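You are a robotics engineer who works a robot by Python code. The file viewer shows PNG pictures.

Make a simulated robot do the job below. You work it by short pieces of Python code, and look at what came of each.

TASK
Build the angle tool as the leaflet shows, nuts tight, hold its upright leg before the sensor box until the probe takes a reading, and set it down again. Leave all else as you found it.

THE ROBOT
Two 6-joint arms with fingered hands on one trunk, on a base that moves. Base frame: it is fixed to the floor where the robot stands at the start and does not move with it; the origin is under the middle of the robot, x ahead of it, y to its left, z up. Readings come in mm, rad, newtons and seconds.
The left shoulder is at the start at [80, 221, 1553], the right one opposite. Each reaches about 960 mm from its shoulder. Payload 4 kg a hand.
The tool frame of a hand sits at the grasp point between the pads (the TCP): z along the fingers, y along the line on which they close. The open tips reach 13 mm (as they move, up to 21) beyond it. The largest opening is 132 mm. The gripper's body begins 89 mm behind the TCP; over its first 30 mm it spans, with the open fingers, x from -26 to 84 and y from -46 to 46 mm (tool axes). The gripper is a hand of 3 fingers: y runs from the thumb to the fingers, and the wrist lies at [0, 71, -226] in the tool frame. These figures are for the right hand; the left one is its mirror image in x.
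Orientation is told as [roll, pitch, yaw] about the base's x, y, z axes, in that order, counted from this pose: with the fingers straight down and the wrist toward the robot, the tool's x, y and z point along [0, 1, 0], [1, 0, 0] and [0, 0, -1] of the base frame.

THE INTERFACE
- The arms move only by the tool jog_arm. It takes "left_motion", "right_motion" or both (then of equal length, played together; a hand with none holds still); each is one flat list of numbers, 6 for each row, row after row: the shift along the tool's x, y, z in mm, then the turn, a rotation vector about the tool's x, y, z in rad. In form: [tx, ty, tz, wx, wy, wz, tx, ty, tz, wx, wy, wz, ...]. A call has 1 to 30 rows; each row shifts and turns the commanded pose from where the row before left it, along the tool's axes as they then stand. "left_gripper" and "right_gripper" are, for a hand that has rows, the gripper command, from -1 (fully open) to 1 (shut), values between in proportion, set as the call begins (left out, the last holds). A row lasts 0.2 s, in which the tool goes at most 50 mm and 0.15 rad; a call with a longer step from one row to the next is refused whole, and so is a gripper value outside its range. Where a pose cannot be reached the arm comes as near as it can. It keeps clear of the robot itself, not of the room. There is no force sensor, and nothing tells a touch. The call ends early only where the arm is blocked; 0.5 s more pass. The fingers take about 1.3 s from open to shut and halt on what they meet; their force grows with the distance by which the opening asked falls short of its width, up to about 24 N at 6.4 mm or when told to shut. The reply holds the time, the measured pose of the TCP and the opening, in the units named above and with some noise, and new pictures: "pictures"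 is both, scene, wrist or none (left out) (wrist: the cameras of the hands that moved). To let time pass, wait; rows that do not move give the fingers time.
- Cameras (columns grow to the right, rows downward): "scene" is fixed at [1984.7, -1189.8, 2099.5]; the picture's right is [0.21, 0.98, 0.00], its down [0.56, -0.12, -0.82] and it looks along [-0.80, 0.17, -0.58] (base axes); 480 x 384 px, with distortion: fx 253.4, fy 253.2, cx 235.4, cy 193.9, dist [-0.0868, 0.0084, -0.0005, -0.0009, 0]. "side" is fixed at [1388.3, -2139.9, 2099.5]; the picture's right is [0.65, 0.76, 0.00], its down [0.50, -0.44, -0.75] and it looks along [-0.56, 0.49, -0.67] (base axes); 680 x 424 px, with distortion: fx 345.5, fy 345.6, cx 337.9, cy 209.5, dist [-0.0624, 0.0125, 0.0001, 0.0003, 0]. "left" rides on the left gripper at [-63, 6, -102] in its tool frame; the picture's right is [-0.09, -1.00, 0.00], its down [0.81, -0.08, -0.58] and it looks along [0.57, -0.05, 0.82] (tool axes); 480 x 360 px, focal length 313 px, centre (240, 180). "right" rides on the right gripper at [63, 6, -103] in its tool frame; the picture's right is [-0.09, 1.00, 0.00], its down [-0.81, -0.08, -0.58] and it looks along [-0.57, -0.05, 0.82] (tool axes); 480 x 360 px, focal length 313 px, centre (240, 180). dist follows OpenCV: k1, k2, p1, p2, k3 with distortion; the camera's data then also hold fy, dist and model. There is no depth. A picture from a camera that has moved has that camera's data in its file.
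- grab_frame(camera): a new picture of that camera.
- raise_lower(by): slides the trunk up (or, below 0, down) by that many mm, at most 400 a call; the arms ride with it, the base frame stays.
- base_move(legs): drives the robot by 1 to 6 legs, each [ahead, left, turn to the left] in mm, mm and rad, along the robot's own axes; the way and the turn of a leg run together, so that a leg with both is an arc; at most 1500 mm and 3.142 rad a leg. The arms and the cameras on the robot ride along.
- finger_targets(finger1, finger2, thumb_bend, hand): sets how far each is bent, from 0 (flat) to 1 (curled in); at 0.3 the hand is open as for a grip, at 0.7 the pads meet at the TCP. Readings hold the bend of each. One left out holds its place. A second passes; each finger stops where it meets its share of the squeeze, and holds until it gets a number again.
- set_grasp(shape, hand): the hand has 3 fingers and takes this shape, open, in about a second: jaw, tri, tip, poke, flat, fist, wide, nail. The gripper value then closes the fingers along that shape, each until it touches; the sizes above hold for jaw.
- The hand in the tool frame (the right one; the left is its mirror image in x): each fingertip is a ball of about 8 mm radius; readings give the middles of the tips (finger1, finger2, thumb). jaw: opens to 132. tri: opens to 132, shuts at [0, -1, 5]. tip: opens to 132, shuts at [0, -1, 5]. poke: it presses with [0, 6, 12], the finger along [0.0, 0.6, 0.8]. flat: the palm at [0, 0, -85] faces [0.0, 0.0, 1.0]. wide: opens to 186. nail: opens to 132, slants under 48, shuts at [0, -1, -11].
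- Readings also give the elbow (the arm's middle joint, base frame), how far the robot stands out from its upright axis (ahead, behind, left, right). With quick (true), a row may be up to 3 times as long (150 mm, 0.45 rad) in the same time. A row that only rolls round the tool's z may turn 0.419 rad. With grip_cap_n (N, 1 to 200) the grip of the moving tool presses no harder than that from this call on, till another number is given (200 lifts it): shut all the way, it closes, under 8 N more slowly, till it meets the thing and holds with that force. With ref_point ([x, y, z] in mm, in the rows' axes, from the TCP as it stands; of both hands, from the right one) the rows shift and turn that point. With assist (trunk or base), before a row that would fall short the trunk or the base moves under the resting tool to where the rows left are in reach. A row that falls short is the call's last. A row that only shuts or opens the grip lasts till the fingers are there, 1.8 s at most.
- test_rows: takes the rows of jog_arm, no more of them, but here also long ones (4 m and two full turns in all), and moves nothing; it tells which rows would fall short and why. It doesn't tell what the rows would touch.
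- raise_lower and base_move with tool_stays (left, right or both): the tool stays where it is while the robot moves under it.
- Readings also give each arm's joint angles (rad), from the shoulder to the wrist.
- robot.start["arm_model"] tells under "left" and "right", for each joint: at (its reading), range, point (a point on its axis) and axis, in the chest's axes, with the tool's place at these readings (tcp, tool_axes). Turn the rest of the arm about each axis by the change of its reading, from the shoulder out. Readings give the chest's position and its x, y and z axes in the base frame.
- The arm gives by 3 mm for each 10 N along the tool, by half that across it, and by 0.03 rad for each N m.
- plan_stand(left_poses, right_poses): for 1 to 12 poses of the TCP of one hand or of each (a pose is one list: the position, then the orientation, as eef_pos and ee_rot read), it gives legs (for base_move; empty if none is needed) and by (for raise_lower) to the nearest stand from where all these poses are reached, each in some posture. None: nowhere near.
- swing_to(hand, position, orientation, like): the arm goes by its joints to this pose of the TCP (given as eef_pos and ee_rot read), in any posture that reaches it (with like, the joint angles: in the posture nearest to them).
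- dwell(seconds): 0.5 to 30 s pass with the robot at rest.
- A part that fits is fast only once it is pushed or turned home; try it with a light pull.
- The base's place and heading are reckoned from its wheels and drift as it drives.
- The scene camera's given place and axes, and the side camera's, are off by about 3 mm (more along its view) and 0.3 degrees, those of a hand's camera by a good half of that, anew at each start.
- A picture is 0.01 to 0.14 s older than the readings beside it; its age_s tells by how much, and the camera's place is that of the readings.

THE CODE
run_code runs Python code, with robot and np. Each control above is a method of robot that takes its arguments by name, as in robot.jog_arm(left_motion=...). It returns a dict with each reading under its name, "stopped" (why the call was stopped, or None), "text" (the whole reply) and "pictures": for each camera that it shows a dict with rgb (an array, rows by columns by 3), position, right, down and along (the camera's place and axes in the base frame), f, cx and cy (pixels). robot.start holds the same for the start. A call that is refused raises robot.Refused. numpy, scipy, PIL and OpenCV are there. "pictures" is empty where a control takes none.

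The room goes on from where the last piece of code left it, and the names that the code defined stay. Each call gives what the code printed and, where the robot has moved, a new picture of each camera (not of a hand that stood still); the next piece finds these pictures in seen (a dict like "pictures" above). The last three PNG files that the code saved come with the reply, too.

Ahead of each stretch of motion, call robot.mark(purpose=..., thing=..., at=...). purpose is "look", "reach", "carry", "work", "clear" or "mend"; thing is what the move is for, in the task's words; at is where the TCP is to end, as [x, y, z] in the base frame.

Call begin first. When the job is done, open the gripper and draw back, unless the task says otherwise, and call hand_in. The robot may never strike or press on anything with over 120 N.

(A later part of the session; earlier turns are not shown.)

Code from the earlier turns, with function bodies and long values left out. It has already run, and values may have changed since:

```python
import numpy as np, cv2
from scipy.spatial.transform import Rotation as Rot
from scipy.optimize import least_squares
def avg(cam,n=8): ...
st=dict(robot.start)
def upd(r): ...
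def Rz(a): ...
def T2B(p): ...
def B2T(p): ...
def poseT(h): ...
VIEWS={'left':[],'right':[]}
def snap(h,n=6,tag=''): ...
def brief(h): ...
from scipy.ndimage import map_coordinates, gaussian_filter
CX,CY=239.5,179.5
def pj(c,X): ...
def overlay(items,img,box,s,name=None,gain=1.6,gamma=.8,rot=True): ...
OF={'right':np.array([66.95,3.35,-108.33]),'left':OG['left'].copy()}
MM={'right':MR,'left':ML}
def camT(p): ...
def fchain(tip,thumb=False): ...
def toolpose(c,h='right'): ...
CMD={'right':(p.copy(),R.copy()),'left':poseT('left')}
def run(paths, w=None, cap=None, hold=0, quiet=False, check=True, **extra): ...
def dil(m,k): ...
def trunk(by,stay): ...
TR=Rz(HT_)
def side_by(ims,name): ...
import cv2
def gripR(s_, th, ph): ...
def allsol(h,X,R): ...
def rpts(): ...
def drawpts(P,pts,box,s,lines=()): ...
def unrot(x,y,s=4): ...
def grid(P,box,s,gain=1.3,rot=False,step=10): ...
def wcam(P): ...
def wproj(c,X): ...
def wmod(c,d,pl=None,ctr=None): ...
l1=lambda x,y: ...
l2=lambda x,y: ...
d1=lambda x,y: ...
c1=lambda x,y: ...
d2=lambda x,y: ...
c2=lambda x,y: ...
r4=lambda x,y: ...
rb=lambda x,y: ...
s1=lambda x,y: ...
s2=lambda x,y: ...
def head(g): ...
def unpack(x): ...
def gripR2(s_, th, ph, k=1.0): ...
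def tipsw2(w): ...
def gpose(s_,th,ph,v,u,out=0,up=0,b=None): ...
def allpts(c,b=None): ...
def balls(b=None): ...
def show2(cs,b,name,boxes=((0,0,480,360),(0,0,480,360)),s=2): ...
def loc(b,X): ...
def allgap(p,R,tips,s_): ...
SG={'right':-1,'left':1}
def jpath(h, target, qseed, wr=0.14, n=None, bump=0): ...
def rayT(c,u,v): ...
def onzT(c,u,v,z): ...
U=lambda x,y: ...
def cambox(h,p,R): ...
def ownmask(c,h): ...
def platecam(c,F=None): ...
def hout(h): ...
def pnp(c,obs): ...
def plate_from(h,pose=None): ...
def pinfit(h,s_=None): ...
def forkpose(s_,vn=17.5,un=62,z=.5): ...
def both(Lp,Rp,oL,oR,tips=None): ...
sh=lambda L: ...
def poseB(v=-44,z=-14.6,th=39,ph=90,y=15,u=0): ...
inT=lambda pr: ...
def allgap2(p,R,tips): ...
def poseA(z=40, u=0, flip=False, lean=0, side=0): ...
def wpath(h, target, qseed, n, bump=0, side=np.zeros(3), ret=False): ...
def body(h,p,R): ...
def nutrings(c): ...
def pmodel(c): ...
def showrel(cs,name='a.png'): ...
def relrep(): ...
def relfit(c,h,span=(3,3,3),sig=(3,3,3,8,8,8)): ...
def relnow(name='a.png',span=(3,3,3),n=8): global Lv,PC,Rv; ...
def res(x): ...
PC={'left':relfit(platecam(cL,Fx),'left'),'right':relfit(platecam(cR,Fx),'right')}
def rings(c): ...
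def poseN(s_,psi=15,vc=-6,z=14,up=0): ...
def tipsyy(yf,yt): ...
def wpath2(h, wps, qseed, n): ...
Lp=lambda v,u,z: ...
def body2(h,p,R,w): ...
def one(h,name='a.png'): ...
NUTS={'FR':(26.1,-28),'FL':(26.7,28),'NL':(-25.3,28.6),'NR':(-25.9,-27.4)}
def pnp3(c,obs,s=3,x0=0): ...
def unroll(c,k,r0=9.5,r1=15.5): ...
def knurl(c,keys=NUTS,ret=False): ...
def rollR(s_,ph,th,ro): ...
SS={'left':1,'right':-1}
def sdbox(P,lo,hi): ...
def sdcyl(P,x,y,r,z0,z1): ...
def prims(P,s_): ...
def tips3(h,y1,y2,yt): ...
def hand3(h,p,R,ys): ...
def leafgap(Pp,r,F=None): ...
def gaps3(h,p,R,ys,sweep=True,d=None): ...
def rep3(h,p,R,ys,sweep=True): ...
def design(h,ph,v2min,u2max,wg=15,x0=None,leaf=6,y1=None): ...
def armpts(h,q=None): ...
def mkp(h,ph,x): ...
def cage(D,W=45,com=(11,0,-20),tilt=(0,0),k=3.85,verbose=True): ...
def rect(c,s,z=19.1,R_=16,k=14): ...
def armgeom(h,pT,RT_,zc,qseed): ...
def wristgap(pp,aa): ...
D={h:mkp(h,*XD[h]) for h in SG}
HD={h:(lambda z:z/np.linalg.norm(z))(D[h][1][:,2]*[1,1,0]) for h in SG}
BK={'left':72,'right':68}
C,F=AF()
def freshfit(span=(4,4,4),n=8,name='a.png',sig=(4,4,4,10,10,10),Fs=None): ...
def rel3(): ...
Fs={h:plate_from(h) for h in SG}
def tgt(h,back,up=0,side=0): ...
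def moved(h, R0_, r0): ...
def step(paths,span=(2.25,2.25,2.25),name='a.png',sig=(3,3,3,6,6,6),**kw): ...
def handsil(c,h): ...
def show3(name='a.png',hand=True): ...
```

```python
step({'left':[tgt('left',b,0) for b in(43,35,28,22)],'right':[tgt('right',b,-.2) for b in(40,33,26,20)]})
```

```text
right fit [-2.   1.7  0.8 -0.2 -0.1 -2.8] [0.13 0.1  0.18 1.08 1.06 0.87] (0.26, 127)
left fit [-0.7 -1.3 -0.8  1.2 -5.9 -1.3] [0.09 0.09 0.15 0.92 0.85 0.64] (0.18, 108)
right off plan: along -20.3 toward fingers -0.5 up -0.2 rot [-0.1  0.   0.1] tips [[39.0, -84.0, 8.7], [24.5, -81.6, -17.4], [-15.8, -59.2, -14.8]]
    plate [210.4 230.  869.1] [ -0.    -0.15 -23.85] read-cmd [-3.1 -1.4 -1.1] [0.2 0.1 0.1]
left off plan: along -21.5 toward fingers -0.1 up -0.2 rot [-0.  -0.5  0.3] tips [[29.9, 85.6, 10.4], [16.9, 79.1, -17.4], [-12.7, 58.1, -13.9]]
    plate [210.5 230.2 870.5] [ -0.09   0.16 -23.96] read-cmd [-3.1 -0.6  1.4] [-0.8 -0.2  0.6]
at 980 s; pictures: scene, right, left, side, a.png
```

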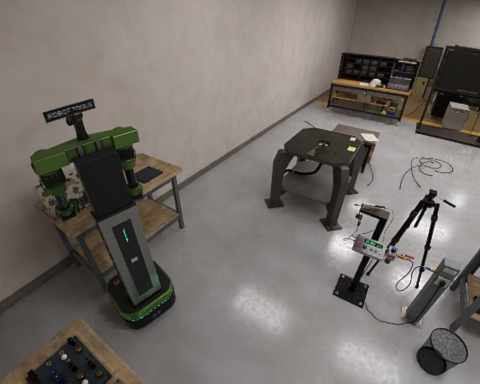

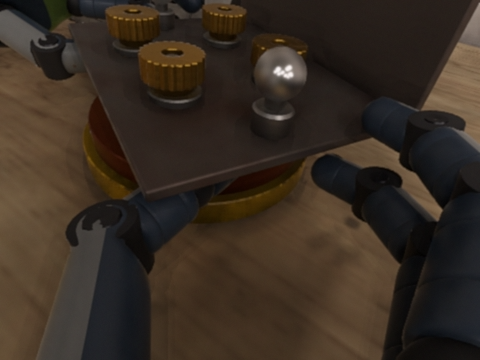

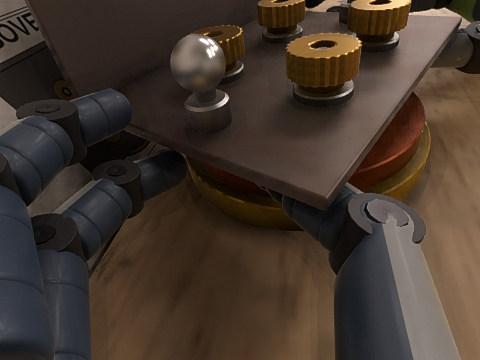

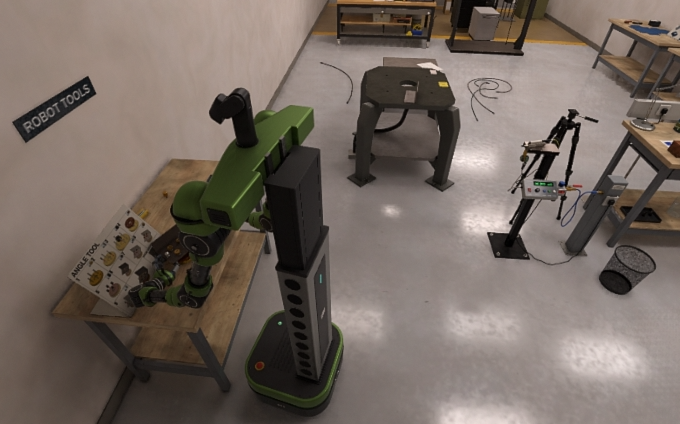

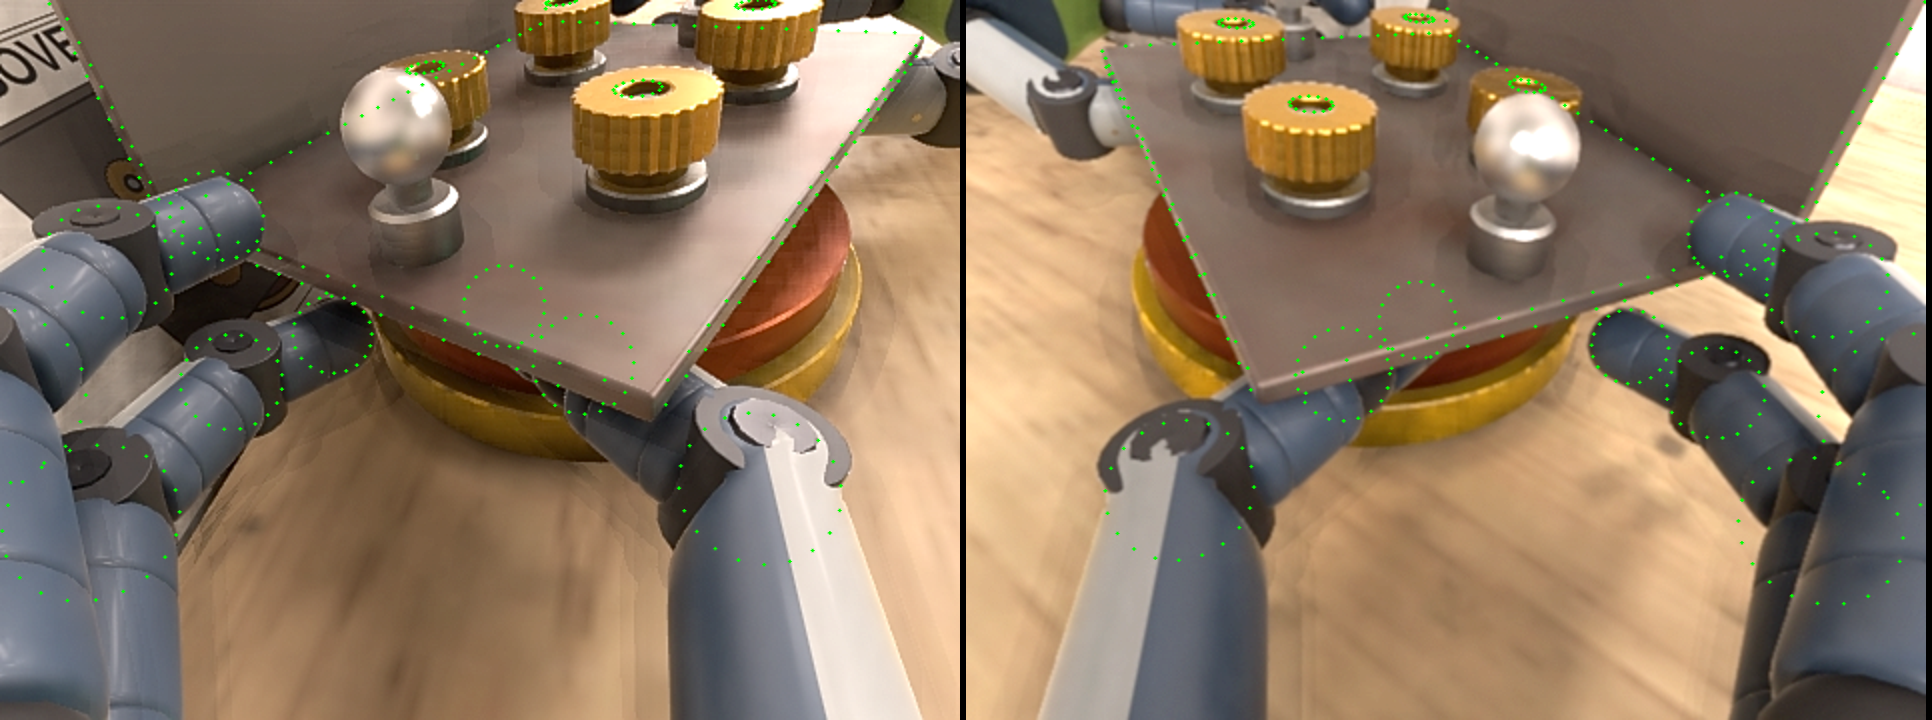

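```python
step({'left':[tgt('left',b,-.3) for b in(17,12,7,3,0)],'right':[tgt('right',b,-.1) for b in(16,11,7,3,0)]})
```

```text
right fit [ 0.4 -1.  -1.2  0.  -2.7  3.3] [0.13 0.08 0.14 0.89 1.   0.87] (0.37, 121)
left fit [-0.2 -1.3 -0.5  2.9 -1.5 -0.4] [0.1  0.07 0.13 0.85 0.85 0.6 ] (0.33, 111)
right off plan: along -2.3 toward fingers -0.2 up -0.5 rot [ 0.1 -0.   0.3] tips [[48.4, -68.5, 8.3], [33.9, -66.0, -17.8], [-6.8, -42.9, -15.1]]
    plate [210.7 230.8 870.2] [ -0.12  -0.36 -23.84] read-cmd [-4.8 -1.8 -0.3] [ 0.1 -0.1  0.4]
left off plan: along -1.4 toward fingers -1.2 up -0.5 rot [ 0.3 -0.2  0.4] tips [[41.5, 69.0, 10.0], [28.3, 62.7, -17.8], [-1.2, 41.7, -14.2]]
    plate [210.9 231.4 870.6] [  0.02   0.31 -24.02] read-cmd [-4.   1.8  1.7] [-0.4 -0.4  0.9]
at 981 s; pictures: scene, right, left, side, a.png
```

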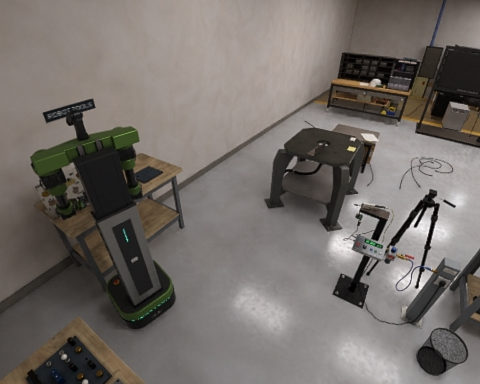

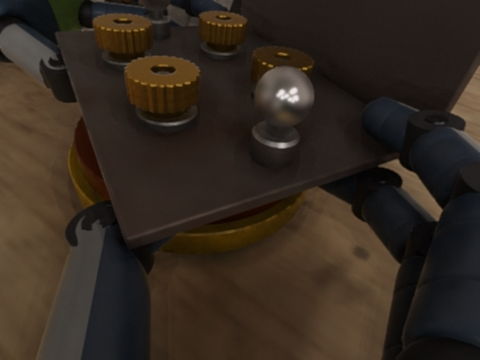

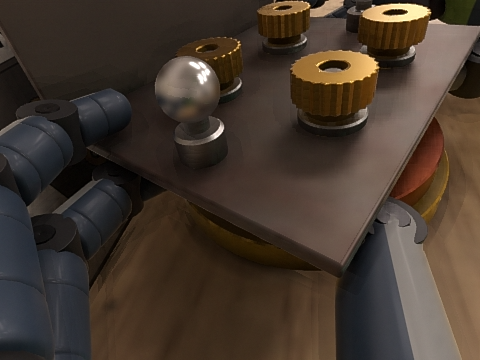

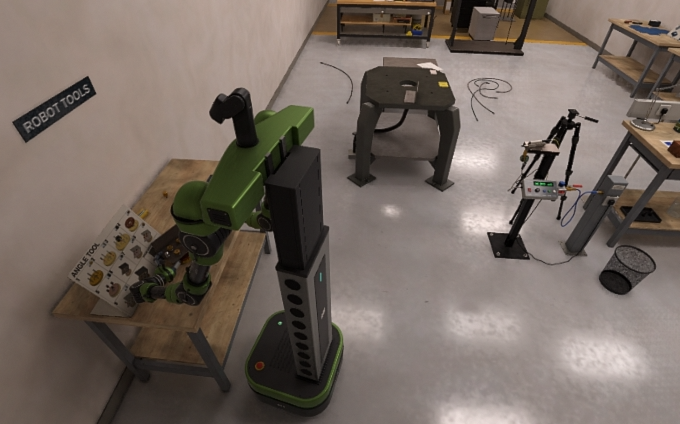

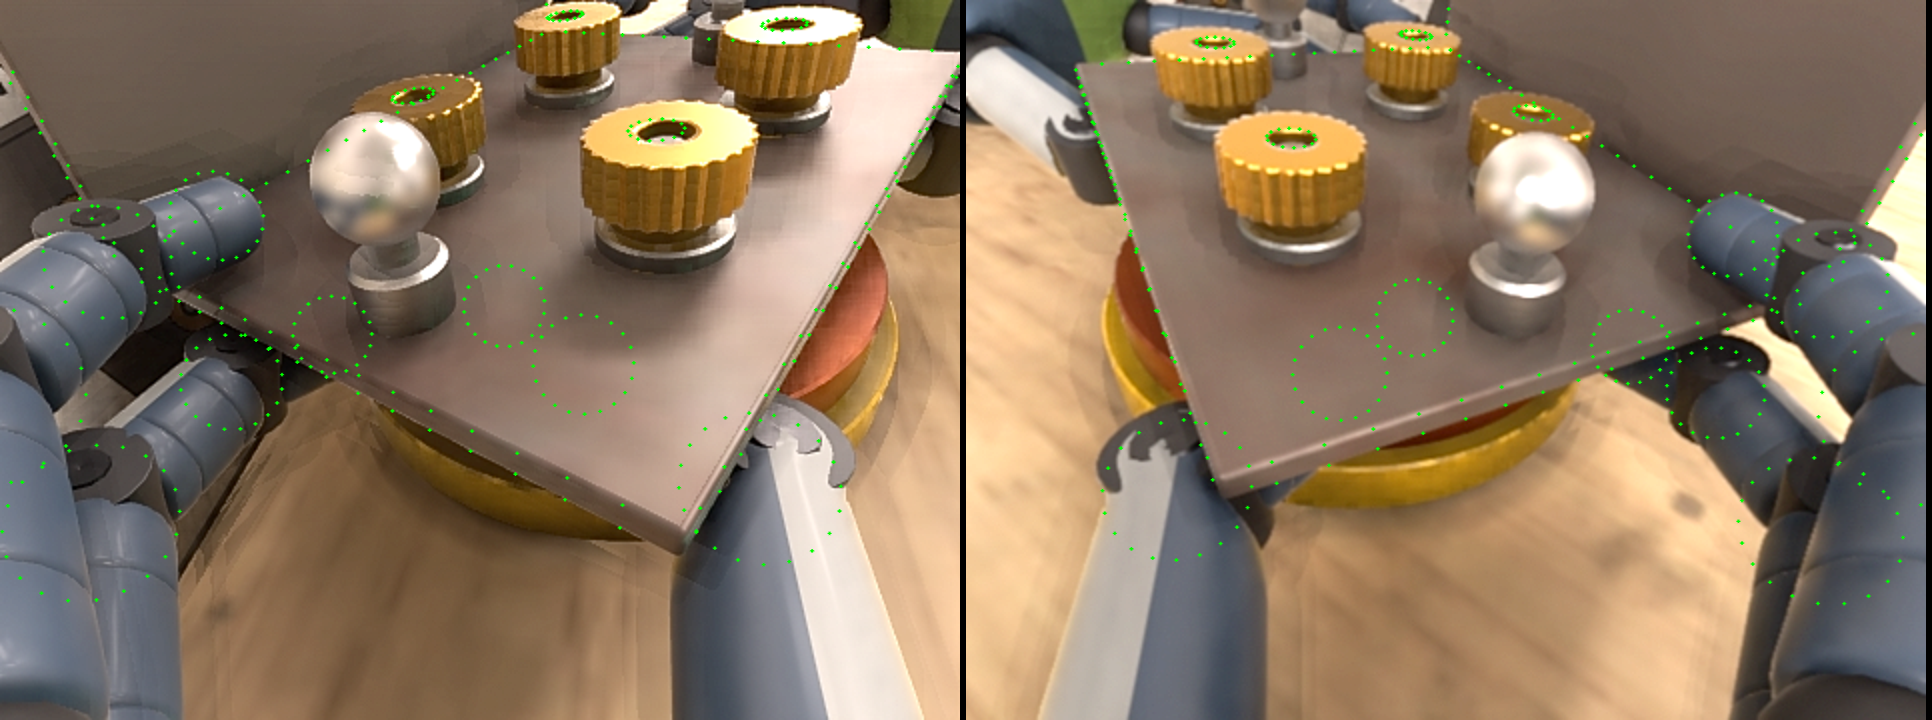

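```python
IN0={h:dict(PC=PC[h],CMD=CMD[h],read=poseT(h),plate=plate_from(h)) for h in SG};IN0['zc']=st['chest position'][2]
robot.mark(purpose='carry',thing='angle tool',at=T2B(CMD['right'][0]+[0,0,60]).tolist())
def held(span=(3,3,3),name='a.png',n=6,sig=(3,3,3,15,15,15),shift=None):
    for h in SG:
        c=PC[h] if shift is None else dict(PC[h],o=PC[h]['o']+shift)
        PC[h]=relfit(dict(c,img=snap(h,n)),h,span,sig)
    if name: show3(name,False)
    rel3();print(st['time'],st['left_bend'],st['right_bend'])
paths={h:[(CMD[h][0]+F@HD[h]*min(1,k/2)*1.2+[0,0,z],CMD[h][1]) for k,z in enumerate((.5,2,4.5,7.5,11,14.5,17,18),1)] for h in SG}
run(paths,quiet=True);held(shift=np.array([0,0,3.]))
```

```text
right fit [-2.3  2.4 -1.8  2.9 15.7  6.3] [0.14 0.08 0.16 0.99 1.05 0.89] (0.36, 119)
left fit [-0.9  1.1 -2.2 -0.4  9.4 14. ] [0.1  0.07 0.13 0.82 0.87 0.69] (0.28, 116)
right off plan: along -1.2 toward fingers -1.4 up 1.2 rot [ 0.2 -0.4 -0.5] tips [[47.4, -67.6, 10.3], [33.7, -64.7, -16.5], [-7.1, -41.2, -13.5]]
    plate [211.3 229.8 881.4] [ -0.01   1.06 -23.58] read-cmd [-5.  -1.9 -5.5] [ 0.7  0.7 -0.2]
left off plan: along -2.8 toward fingers -2.5 up 0.1 rot [ 0.6 -0.3 -0.5] tips [[39.9, 68.6, 10.7], [23.8, 62.6, -17.6], [-7.6, 42.6, -14.0]]
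    plate [216.4 228.8 883.3] [ -0.93   1.54 -22.68] read-cmd [-1.7  1.8 -3.9] [-0.6  0.9  1.3]
983.7 [0.47, 0.61, 0.65] [0.42, 0.53, 0.69]
at 984 s; pictures: scene, right, left, side, a.png
```

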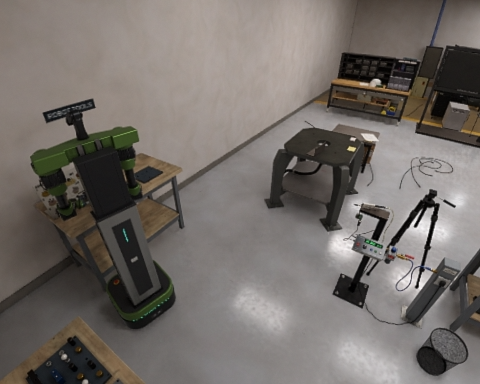

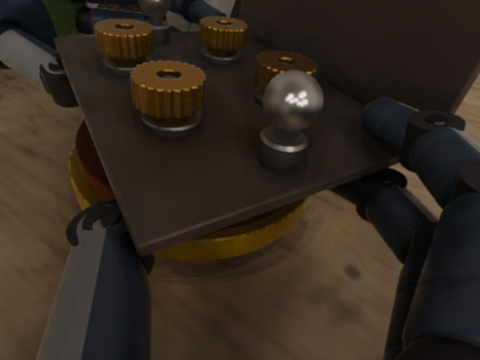

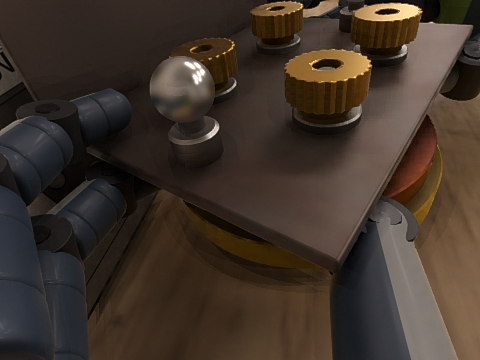

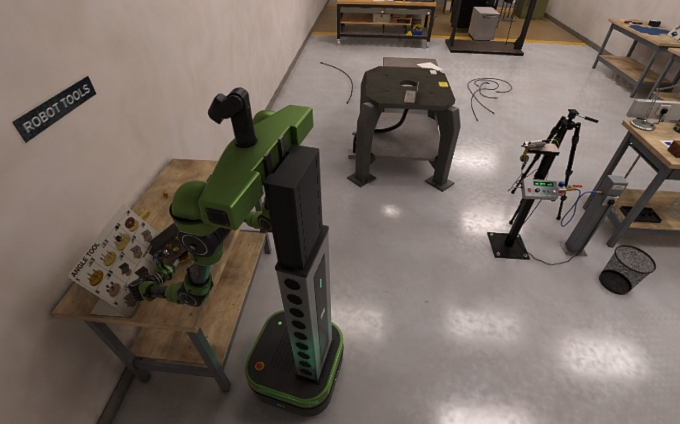

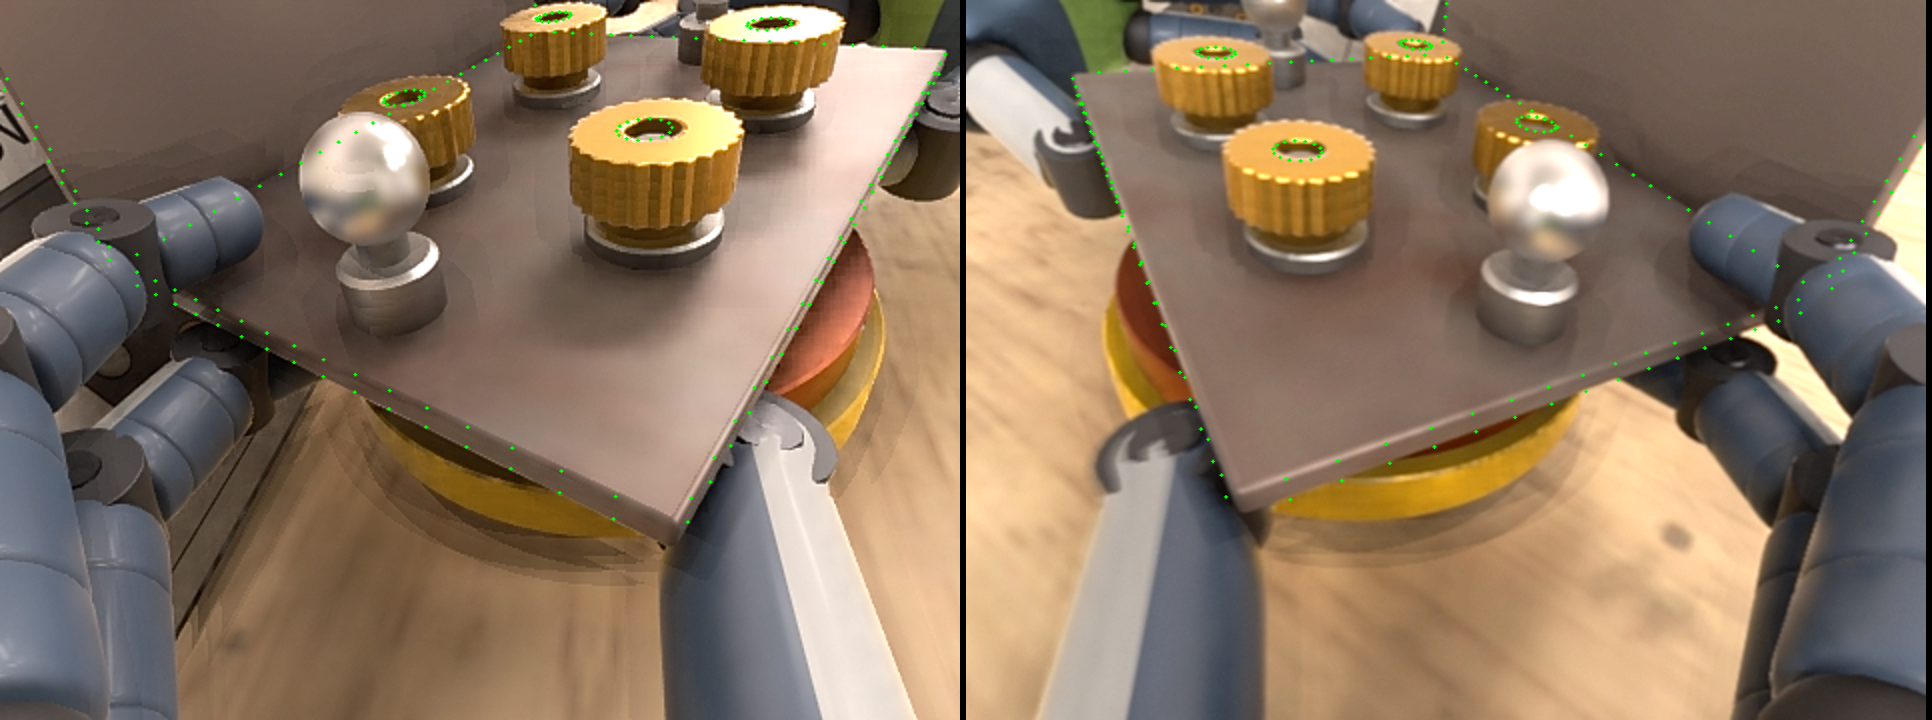

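```python
print(st['left_fingertips'],st['right_fingertips'])
upd(robot.dwell(seconds=2));held(span=(1.5,1.5,1.5));print(st['left_fingertips'],st['right_fingertips'])
```

```text
[[-12.3, 45.7, 6.6], [11.9, 23.1, 4.6], [0.2, -12.2, 1.0]] [[11.8, 54.4, 6.5], [-12.2, 36.0, 5.0], [0.0, -9.6, 4.1]]
right fit [-1.9  0.4 -2.1 11.5  5.   4.8] [0.12 0.08 0.14 0.93 1.04 0.93] (0.35, 121)
left fit [ 1.6 -0.2 -0.9  5.   2.8  1.5] [0.11 0.07 0.11 0.75 0.9  0.66] (0.34, 116)
right off plan: along -0.9 toward fingers -2.7 up 0.3 rot [ 0.8 -0.7 -0.9] tips [[46.2, -67.3, 9.5], [33.6, -64.0, -17.0], [-7.9, -39.6, -14.9]]
    plate [213.8 230.9 882.4] [ -0.42   1.41 -23.34] read-cmd [-2.9  0.3 -5. ] [ 0.9  0.7 -0.3]
left off plan: along -1.4 toward fingers -1.8 up -0.4 rot [ 0.3 -0.4 -0.8] tips [[41.4, 67.8, 10.3], [30.3, 63.7, -17.6], [1.3, 42.5, -13.3]]
    plate [213.5 228.8 882.8] [ -0.52   1.72 -22.77] read-cmd [-3.5  0.7 -4.5] [-0.4  0.9  1. ]
986.1 [0.47, 0.58, 0.7] [0.42, 0.53, 0.7]
[[-12.3, 45.7, 6.6], [12.5, 28.3, 6.0], [0.2, -5.7, 4.9]] [[11.8, 54.4, 6.5], [-12.0, 36.9, 5.4], [-0.5, -9.9, 4.8]]
at 986 s; pictures: scene, side, a.png
```

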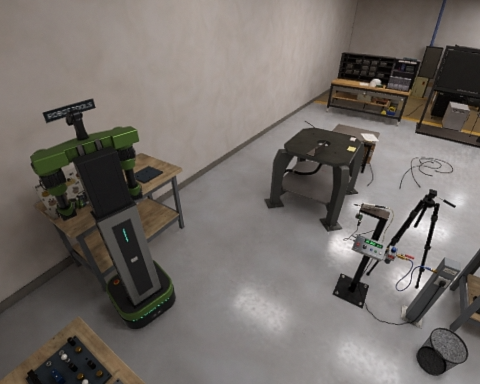

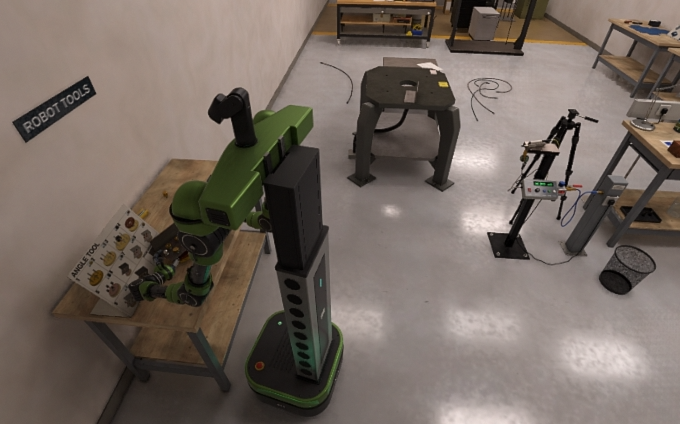

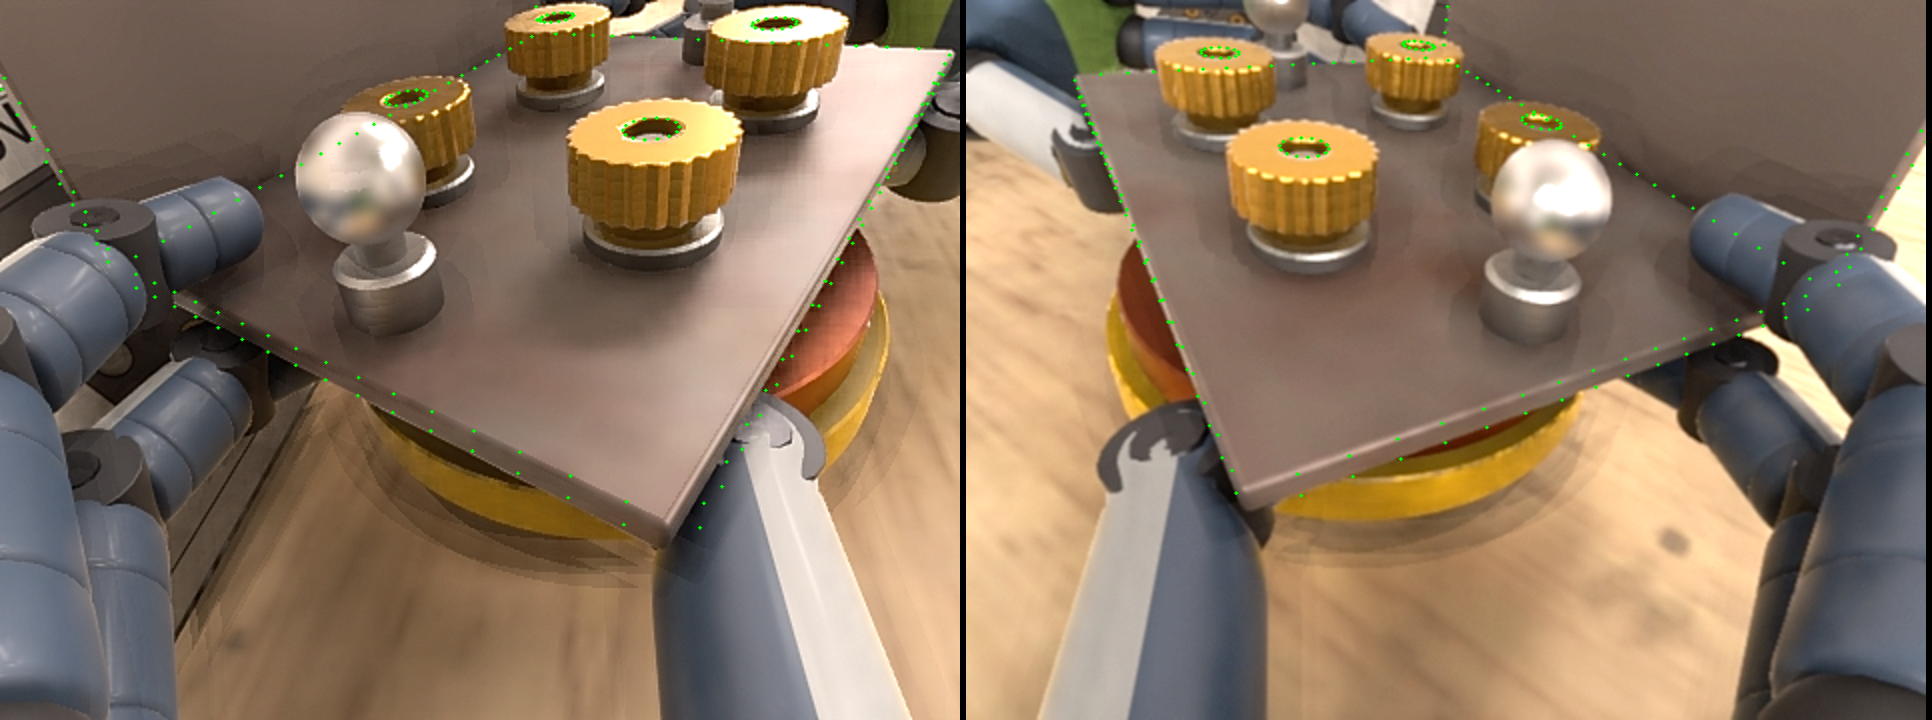

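```python
def toolsdf(P):
    d=[sdbox(P,[-54.5,-80.2,-4.6],[71.1,80.2,0]),sdbox(P,[66.5,-80.2,0],[71.1,80.2,70.2]),sdcyl(P,0,0,60,-37.3,-25),sdcyl(P,0,0,65,-49.8,-37.3)]
    for s in NUTS.values(): d+=[sdcyl(P,*s,13,9,19.2),sdcyl(P,*s,8.5,0,9),sdcyl(P,*s,11,0,2.6)]
    for s_ in(-1,1): d+=[sdcyl(P,0,s_*64.2,7,0,9),sdcyl(P,0,s_*64.2,3,0,15),np.linalg.norm(P-[0,s_*64.2,22.3],axis=-1)-9]
    return np.min(d,0)
def cast(c,U,tol=.9):
    r=np.c_[(U[:,0]-CX)/c['f'],(U[:,1]-CY)/c['f'],np.ones(len(U))]@c['M'].T;r/=np.linalg.norm(r,axis=1)[:,None]
    ts=np.arange(50,260,.25);S=toolsdf(c['o']+ts[None,:,None]*r[:,None]);hit=S<tol;ok=hit.any(1);i0=hit.argmax(1);X=[]
    for k,i in enumerate(i0):
        j=i
        while j+1<len(ts) and S[k,j]>0 and S[k,j+1]<S[k,j]: j+=1
        X.append(c['o']+ts[j]*r[k])
    return np.array(X),ok
def gimg(P):
    g=np.log(P['rgb'].astype(np.float32).mean(2)+12);g=gaussian_filter(g,.7)-gaussian_filter(g,6);return np.clip(128+g*170,0,255).astype(np.uint8)
def mkref(h,c):
    m=~ownmask(c,h)&~dil(ownmask(c,h),9)
    for s_ in(-1,1):
        X=np.array([0,s_*64.2,22.3]);u,v_=pj(c,X[None])[0];rr=9*c['f']/((X-c['o'])@c['M'][:,2]);m&=np.hypot(*(np.mgrid[:360,:480]-np.array([v_,u])[:,None,None]))>rr*.75
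    U=cv2.goodFeaturesToTrack(gimg(c['img']),260,.02,5,mask=m.astype(np.uint8),blockSize=5)[:,0];X,ok=cast(c,U);ok&=(X[:,2]>-6)&(U.min(1)>6)
    return dict(c=c,U=U[ok],X=X[ok],g=gimg(c['img']))
def trk(h,P,c0=None,draw=False):
    Rf_=REF3[h];c0=c0 or PC[h];U0=pj(c0,Rf_['X']).astype(np.float32)
    U1,ok,er=cv2.calcOpticalFlowPyrLK(Rf_['g'],gimg(P),Rf_['U'].astype(np.float32),U0.copy(),winSize=(13,13),maxLevel=1,flags=cv2.OPTFLOW_USE_INITIAL_FLOW);ok=ok[:,0]>0
    mk=lambda d:dict(c0,img=P,o=Rot.from_rotvec(d[3:]/100).apply(c0['o'])+d[:3],M=Rot.from_rotvec(d[3:]/100).as_matrix()@c0['M'])
    d=np.zeros(6)
    for fs_ in(2,.7,.3): d=least_squares(lambda d:(pj(mk(d),Rf_['X'][ok])-U1[ok]).ravel(),d,loss='cauchy',f_scale=fs_).x
    e=np.linalg.norm(pj(mk(d),Rf_['X'])-U1,axis=1);c=mk(d);c['q']=(int((e[ok]<.7).sum()),len(e));return c
def drift(h,c):
    # how the tool lies against the hand, compared with the moment of insertion (plate axes)
    p0,R0_=toolpose(REF3[h]['c'],h);p,R=toolpose(c,h);Q=R0_@R.T;t=p0-Q@p;X=np.array([0,SS[h]*60,0.])
    return 'at pin %s rot %s n %s'%((Q@X+t-X).round(1),np.degrees(Rot.from_matrix(Q).as_rotvec()).round(1),c['q'])
REF3={h:mkref(h,IN0[h]['PC']) for h in SG}
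for h in SG:
    c=IN0[h]['PC']
    for P_ in VIEWS[h][-3:]: c=trk(h,P_,c);print(h,P_['t'],drift(h,c))
    PC[h]=c
side_by([overlay([(PC[h],REF3[h]['X'])]+pmodel(PC[h]),PC[h]['img'],(0,0,480,360),2,rot=False) for h in('left','right')],'a.png')
```

```text
right 981.4 at pin [-0. -0.  0.] rot [-0. -0. -0.] n (135, 135)
right 983.7 at pin [ 1.1 -2.  -0.7] rot [-0.7  0.6  1.1] n (98, 135)
right 986.1 at pin [ 1.6 -2.1 -0.7] rot [-0.8  0.8  1.1] n (95, 135)
left 981.4 at pin [-0.  0.  0.] rot [ 0.  0. -0.] n (149, 149)
left 983.7 at pin [1.5 0.6 0. ] rot [0.  0.2 1.1] n (109, 149)
left 986.1 at pin [1.8 0.8 0. ] rot [-0.   0.6  0.3] n (105, 149)
at 986 s; pictures: a.png
```

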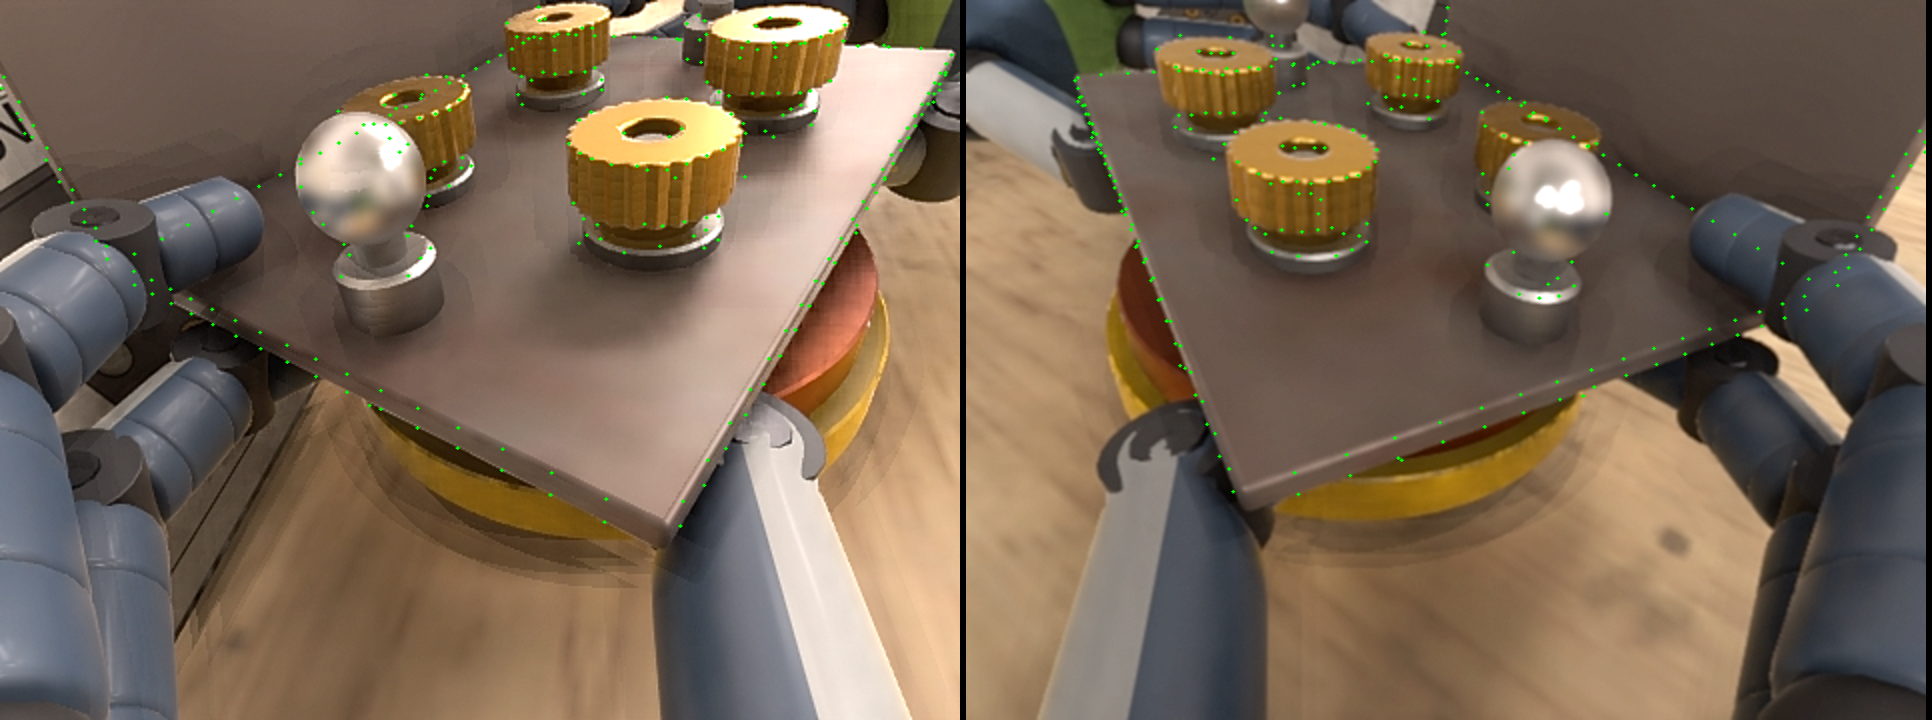

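```python
def platenow():
    a=[plate_from(h) for h in SG];return (a[0][0]+a[1][0])/2,Rot.from_matrix([a[0][1],a[1][1]]).mean().as_matrix()
def rigid(dC,rv=(0,0,0),n=8,about=None,ease=True):
    # both hands as one body: shift dC (T axes), turn rv (deg, T axes) about the plate's middle
    C0=platenow()[0] if about is None else about;out={}
    for h in SG:
        p,R=CMD[h];out[h]=[]
        for k in range(1,n+1):
            s=k/n;s=(1-np.cos(np.pi*s))/2 if ease else s;Q=Rot.from_rotvec(np.radians(rv)*s).as_matrix()
            out[h].append((C0+np.array(dC)*s+Q@(p-C0),Q@R))
    return out
def watch(name='a.png',n=5):
    for h in SG:
        PC[h]=trk(h,snap(h,n));C1,F1=plate_from(h)
        print(h,drift(h,PC[h]),'| plate',C1.round(1),np.degrees(Rot.from_matrix(F1).as_euler('xyz')).round(1),'tips y',[t[1] for t in st[h+'_fingertips']],'r-c',(poseT(h)[0]-CMD[h][0]).round(1))
    print('t',st['time'],'odo',st['robot x, y, heading'],'zc',st['chest position'][2])
    if name: side_by([overlay(pmodel(PC[h]),PC[h]['img'],(0,0,480,360),2,rot=False) for h in('left','right')],name)
Cn,Fn=platenow();print(Cn,np.degrees(Rot.from_matrix(Fn).as_euler('xyz')))
run(rigid([-12,2,48],Fn@np.array([.4,-1.8,0]),n=9),quiet=True);watch()
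for h in SG: brief(h)
```

```text
[214.06 230.01 882.61] [ -0.51   1.77 -23.55]
right at pin [ 1.7 -1.8 -0.7] rot [-0.6  0.8  0.9] n (94, 135) | plate [201.7 232.2 929.3] [ -0.2  -0.3 -23.7] tips y [54.4, 36.9, -9.9] r-c [-3.2 -0.8 -6. ]
left at pin [1.8 0.8 0.1] rot [0.  0.6 0.1] n (107, 149) | plate [202.7 231.  930.2] [ -0.2   0.3 -23.8] tips y [45.7, 26.1, -5.7] r-c [-2.8  0.6 -5.4]
t 988.4 odo [543.3, -1719.2, -2.567] zc 1391.8
right T [180.44 188.07 917.4 ] rpy [ 84.4  -11.69 -53.16] w 50.0 q [ 0.24 -0.02  1.52  1.35 -1.74 -0.2 ] tips [[11.8, 54.4, 6.5], [-12.0, 36.9, 5.4], [-0.5, -9.9, 4.8]] zc 1391.8 t 988.4
left T [223.89 275.39 918.5 ] rpy [-84.28 -13.12  13.2 ] w 38.1 q [ 0.02  0.22  1.24  1.31 -1.8  -0.29] tips [[-12.3, 45.7, 6.6], [12.4, 26.1, 6.3], [0.2, -5.7, 4.9]] zc 1391.8 t 988.4
at 988 s; pictures: scene, right, left, side, a.png
```

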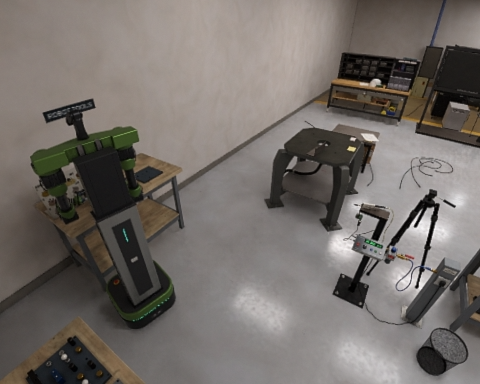

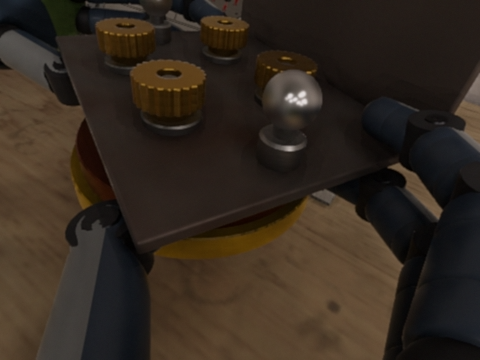

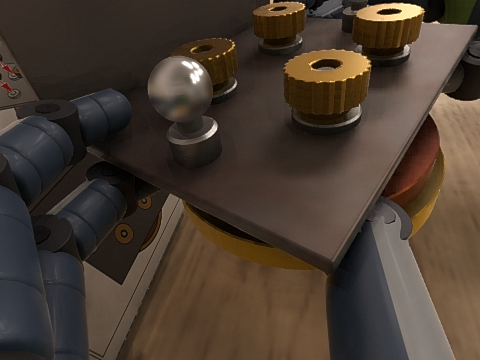

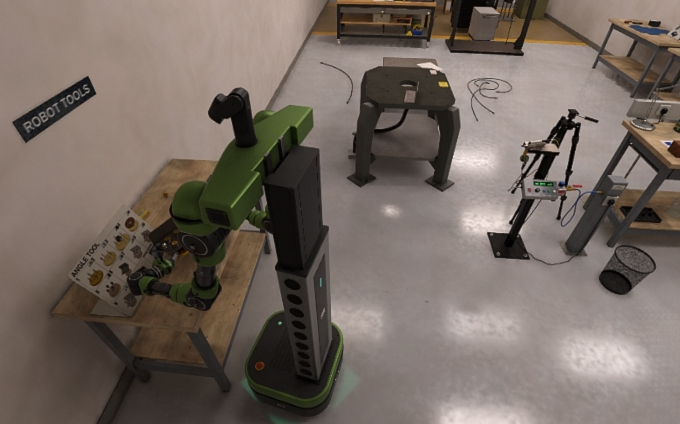

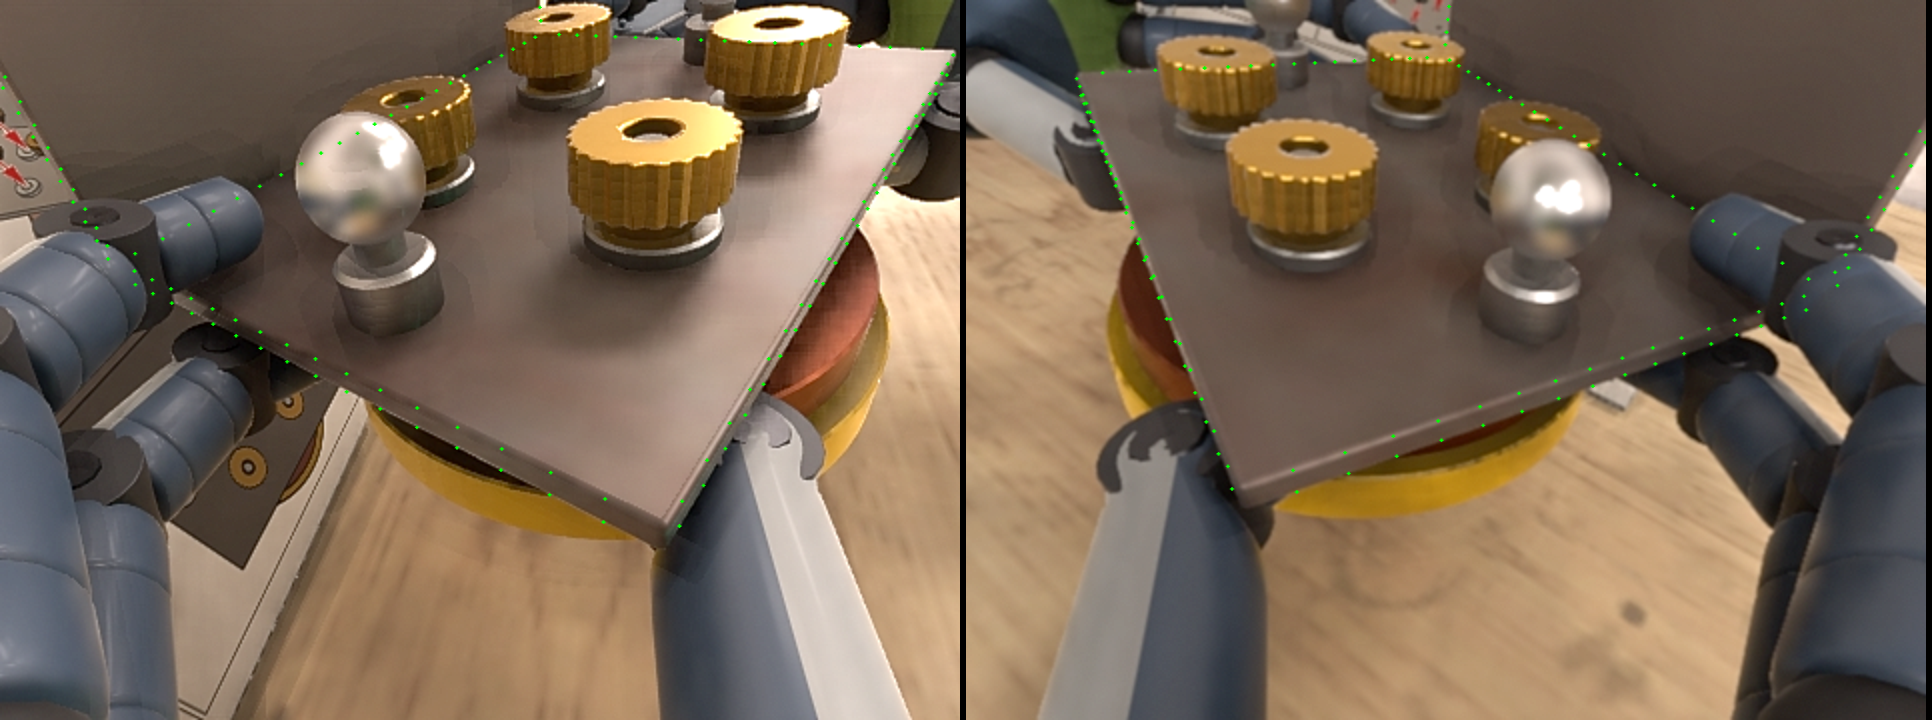

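```python
def odoM(o): return Rz(o[2]),np.array([o[0],o[1],0.])
def drive(legs):
    o0=list(st['robot x, y, heading']);r=upd(robot.base_move(legs=legs));o1=st['robot x, y, heading'];print(r['text'].split('\n')[0][:200],o1,r.get('stopped'))
    R0_,t0=odoM(o0);R1_,t1=odoM(o1);Q=R1_@R0_.T
    for h in SG:
        p,R=CMD[h];CMD[h]=(B2T(t1+Q@(T2B(p)-t0)),TR.T@Q@TR@R)
    return r
def plateB():
    Cn,Fn=platenow();return T2B(Cn),TR@Fn
def platerob():
    Cb,Fb=plateB();R0_,t0=odoM(st['robot x, y, heading']);return R0_.T@(Cb-t0),R0_.T@Fb
Cr,Fr=platerob();print(Cr,np.degrees(np.arctan2(Fr[1,0],Fr[0,0])))
TIP=np.array([731.3,-5.2,952.9]);AXH=np.radians(59.65);AX=np.array([np.cos(AXH),np.sin(AXH),0])
robot.mark(purpose='carry',thing='angle tool',at=(TIP-AX*75+[0,0,-35]).tolist())
UP0=dict(odo=list(st['robot x, y, heading']),CMD=dict(CMD),plate=platenow(),SC=avg('scene',8),SD=avg('side',8))
drive([[-180,0,0]]);watch()
```

```text
[559.78 -50.57 929.76] -12.487728144088122
time: 990.8 [691.4, -1624.0, -2.563] None
right at pin [ 1.6 -1.8 -0.7] rot [-0.5  1.2  1.6] n (92, 135) | plate [ 31.1 266.1 931.1] [ -0.    0.  -23.1] tips y [54.4, 35.8, -9.1] r-c [-1.5 -4.3 -4.3]
left at pin [1.9 0.2 0.1] rot [0.1 0.9 0.3] n (106, 149) | plate [ 31.9 264.5 930.5] [ -0.1   0.5 -23.4] tips y [45.7, 25.7, -5.7] r-c [-1.6 -2.4 -5. ]
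t 990.8 odo [691.4, -1624.0, -2.563] zc 1392.5
at 991 s; pictures: scene, right, left, side, a.png
```

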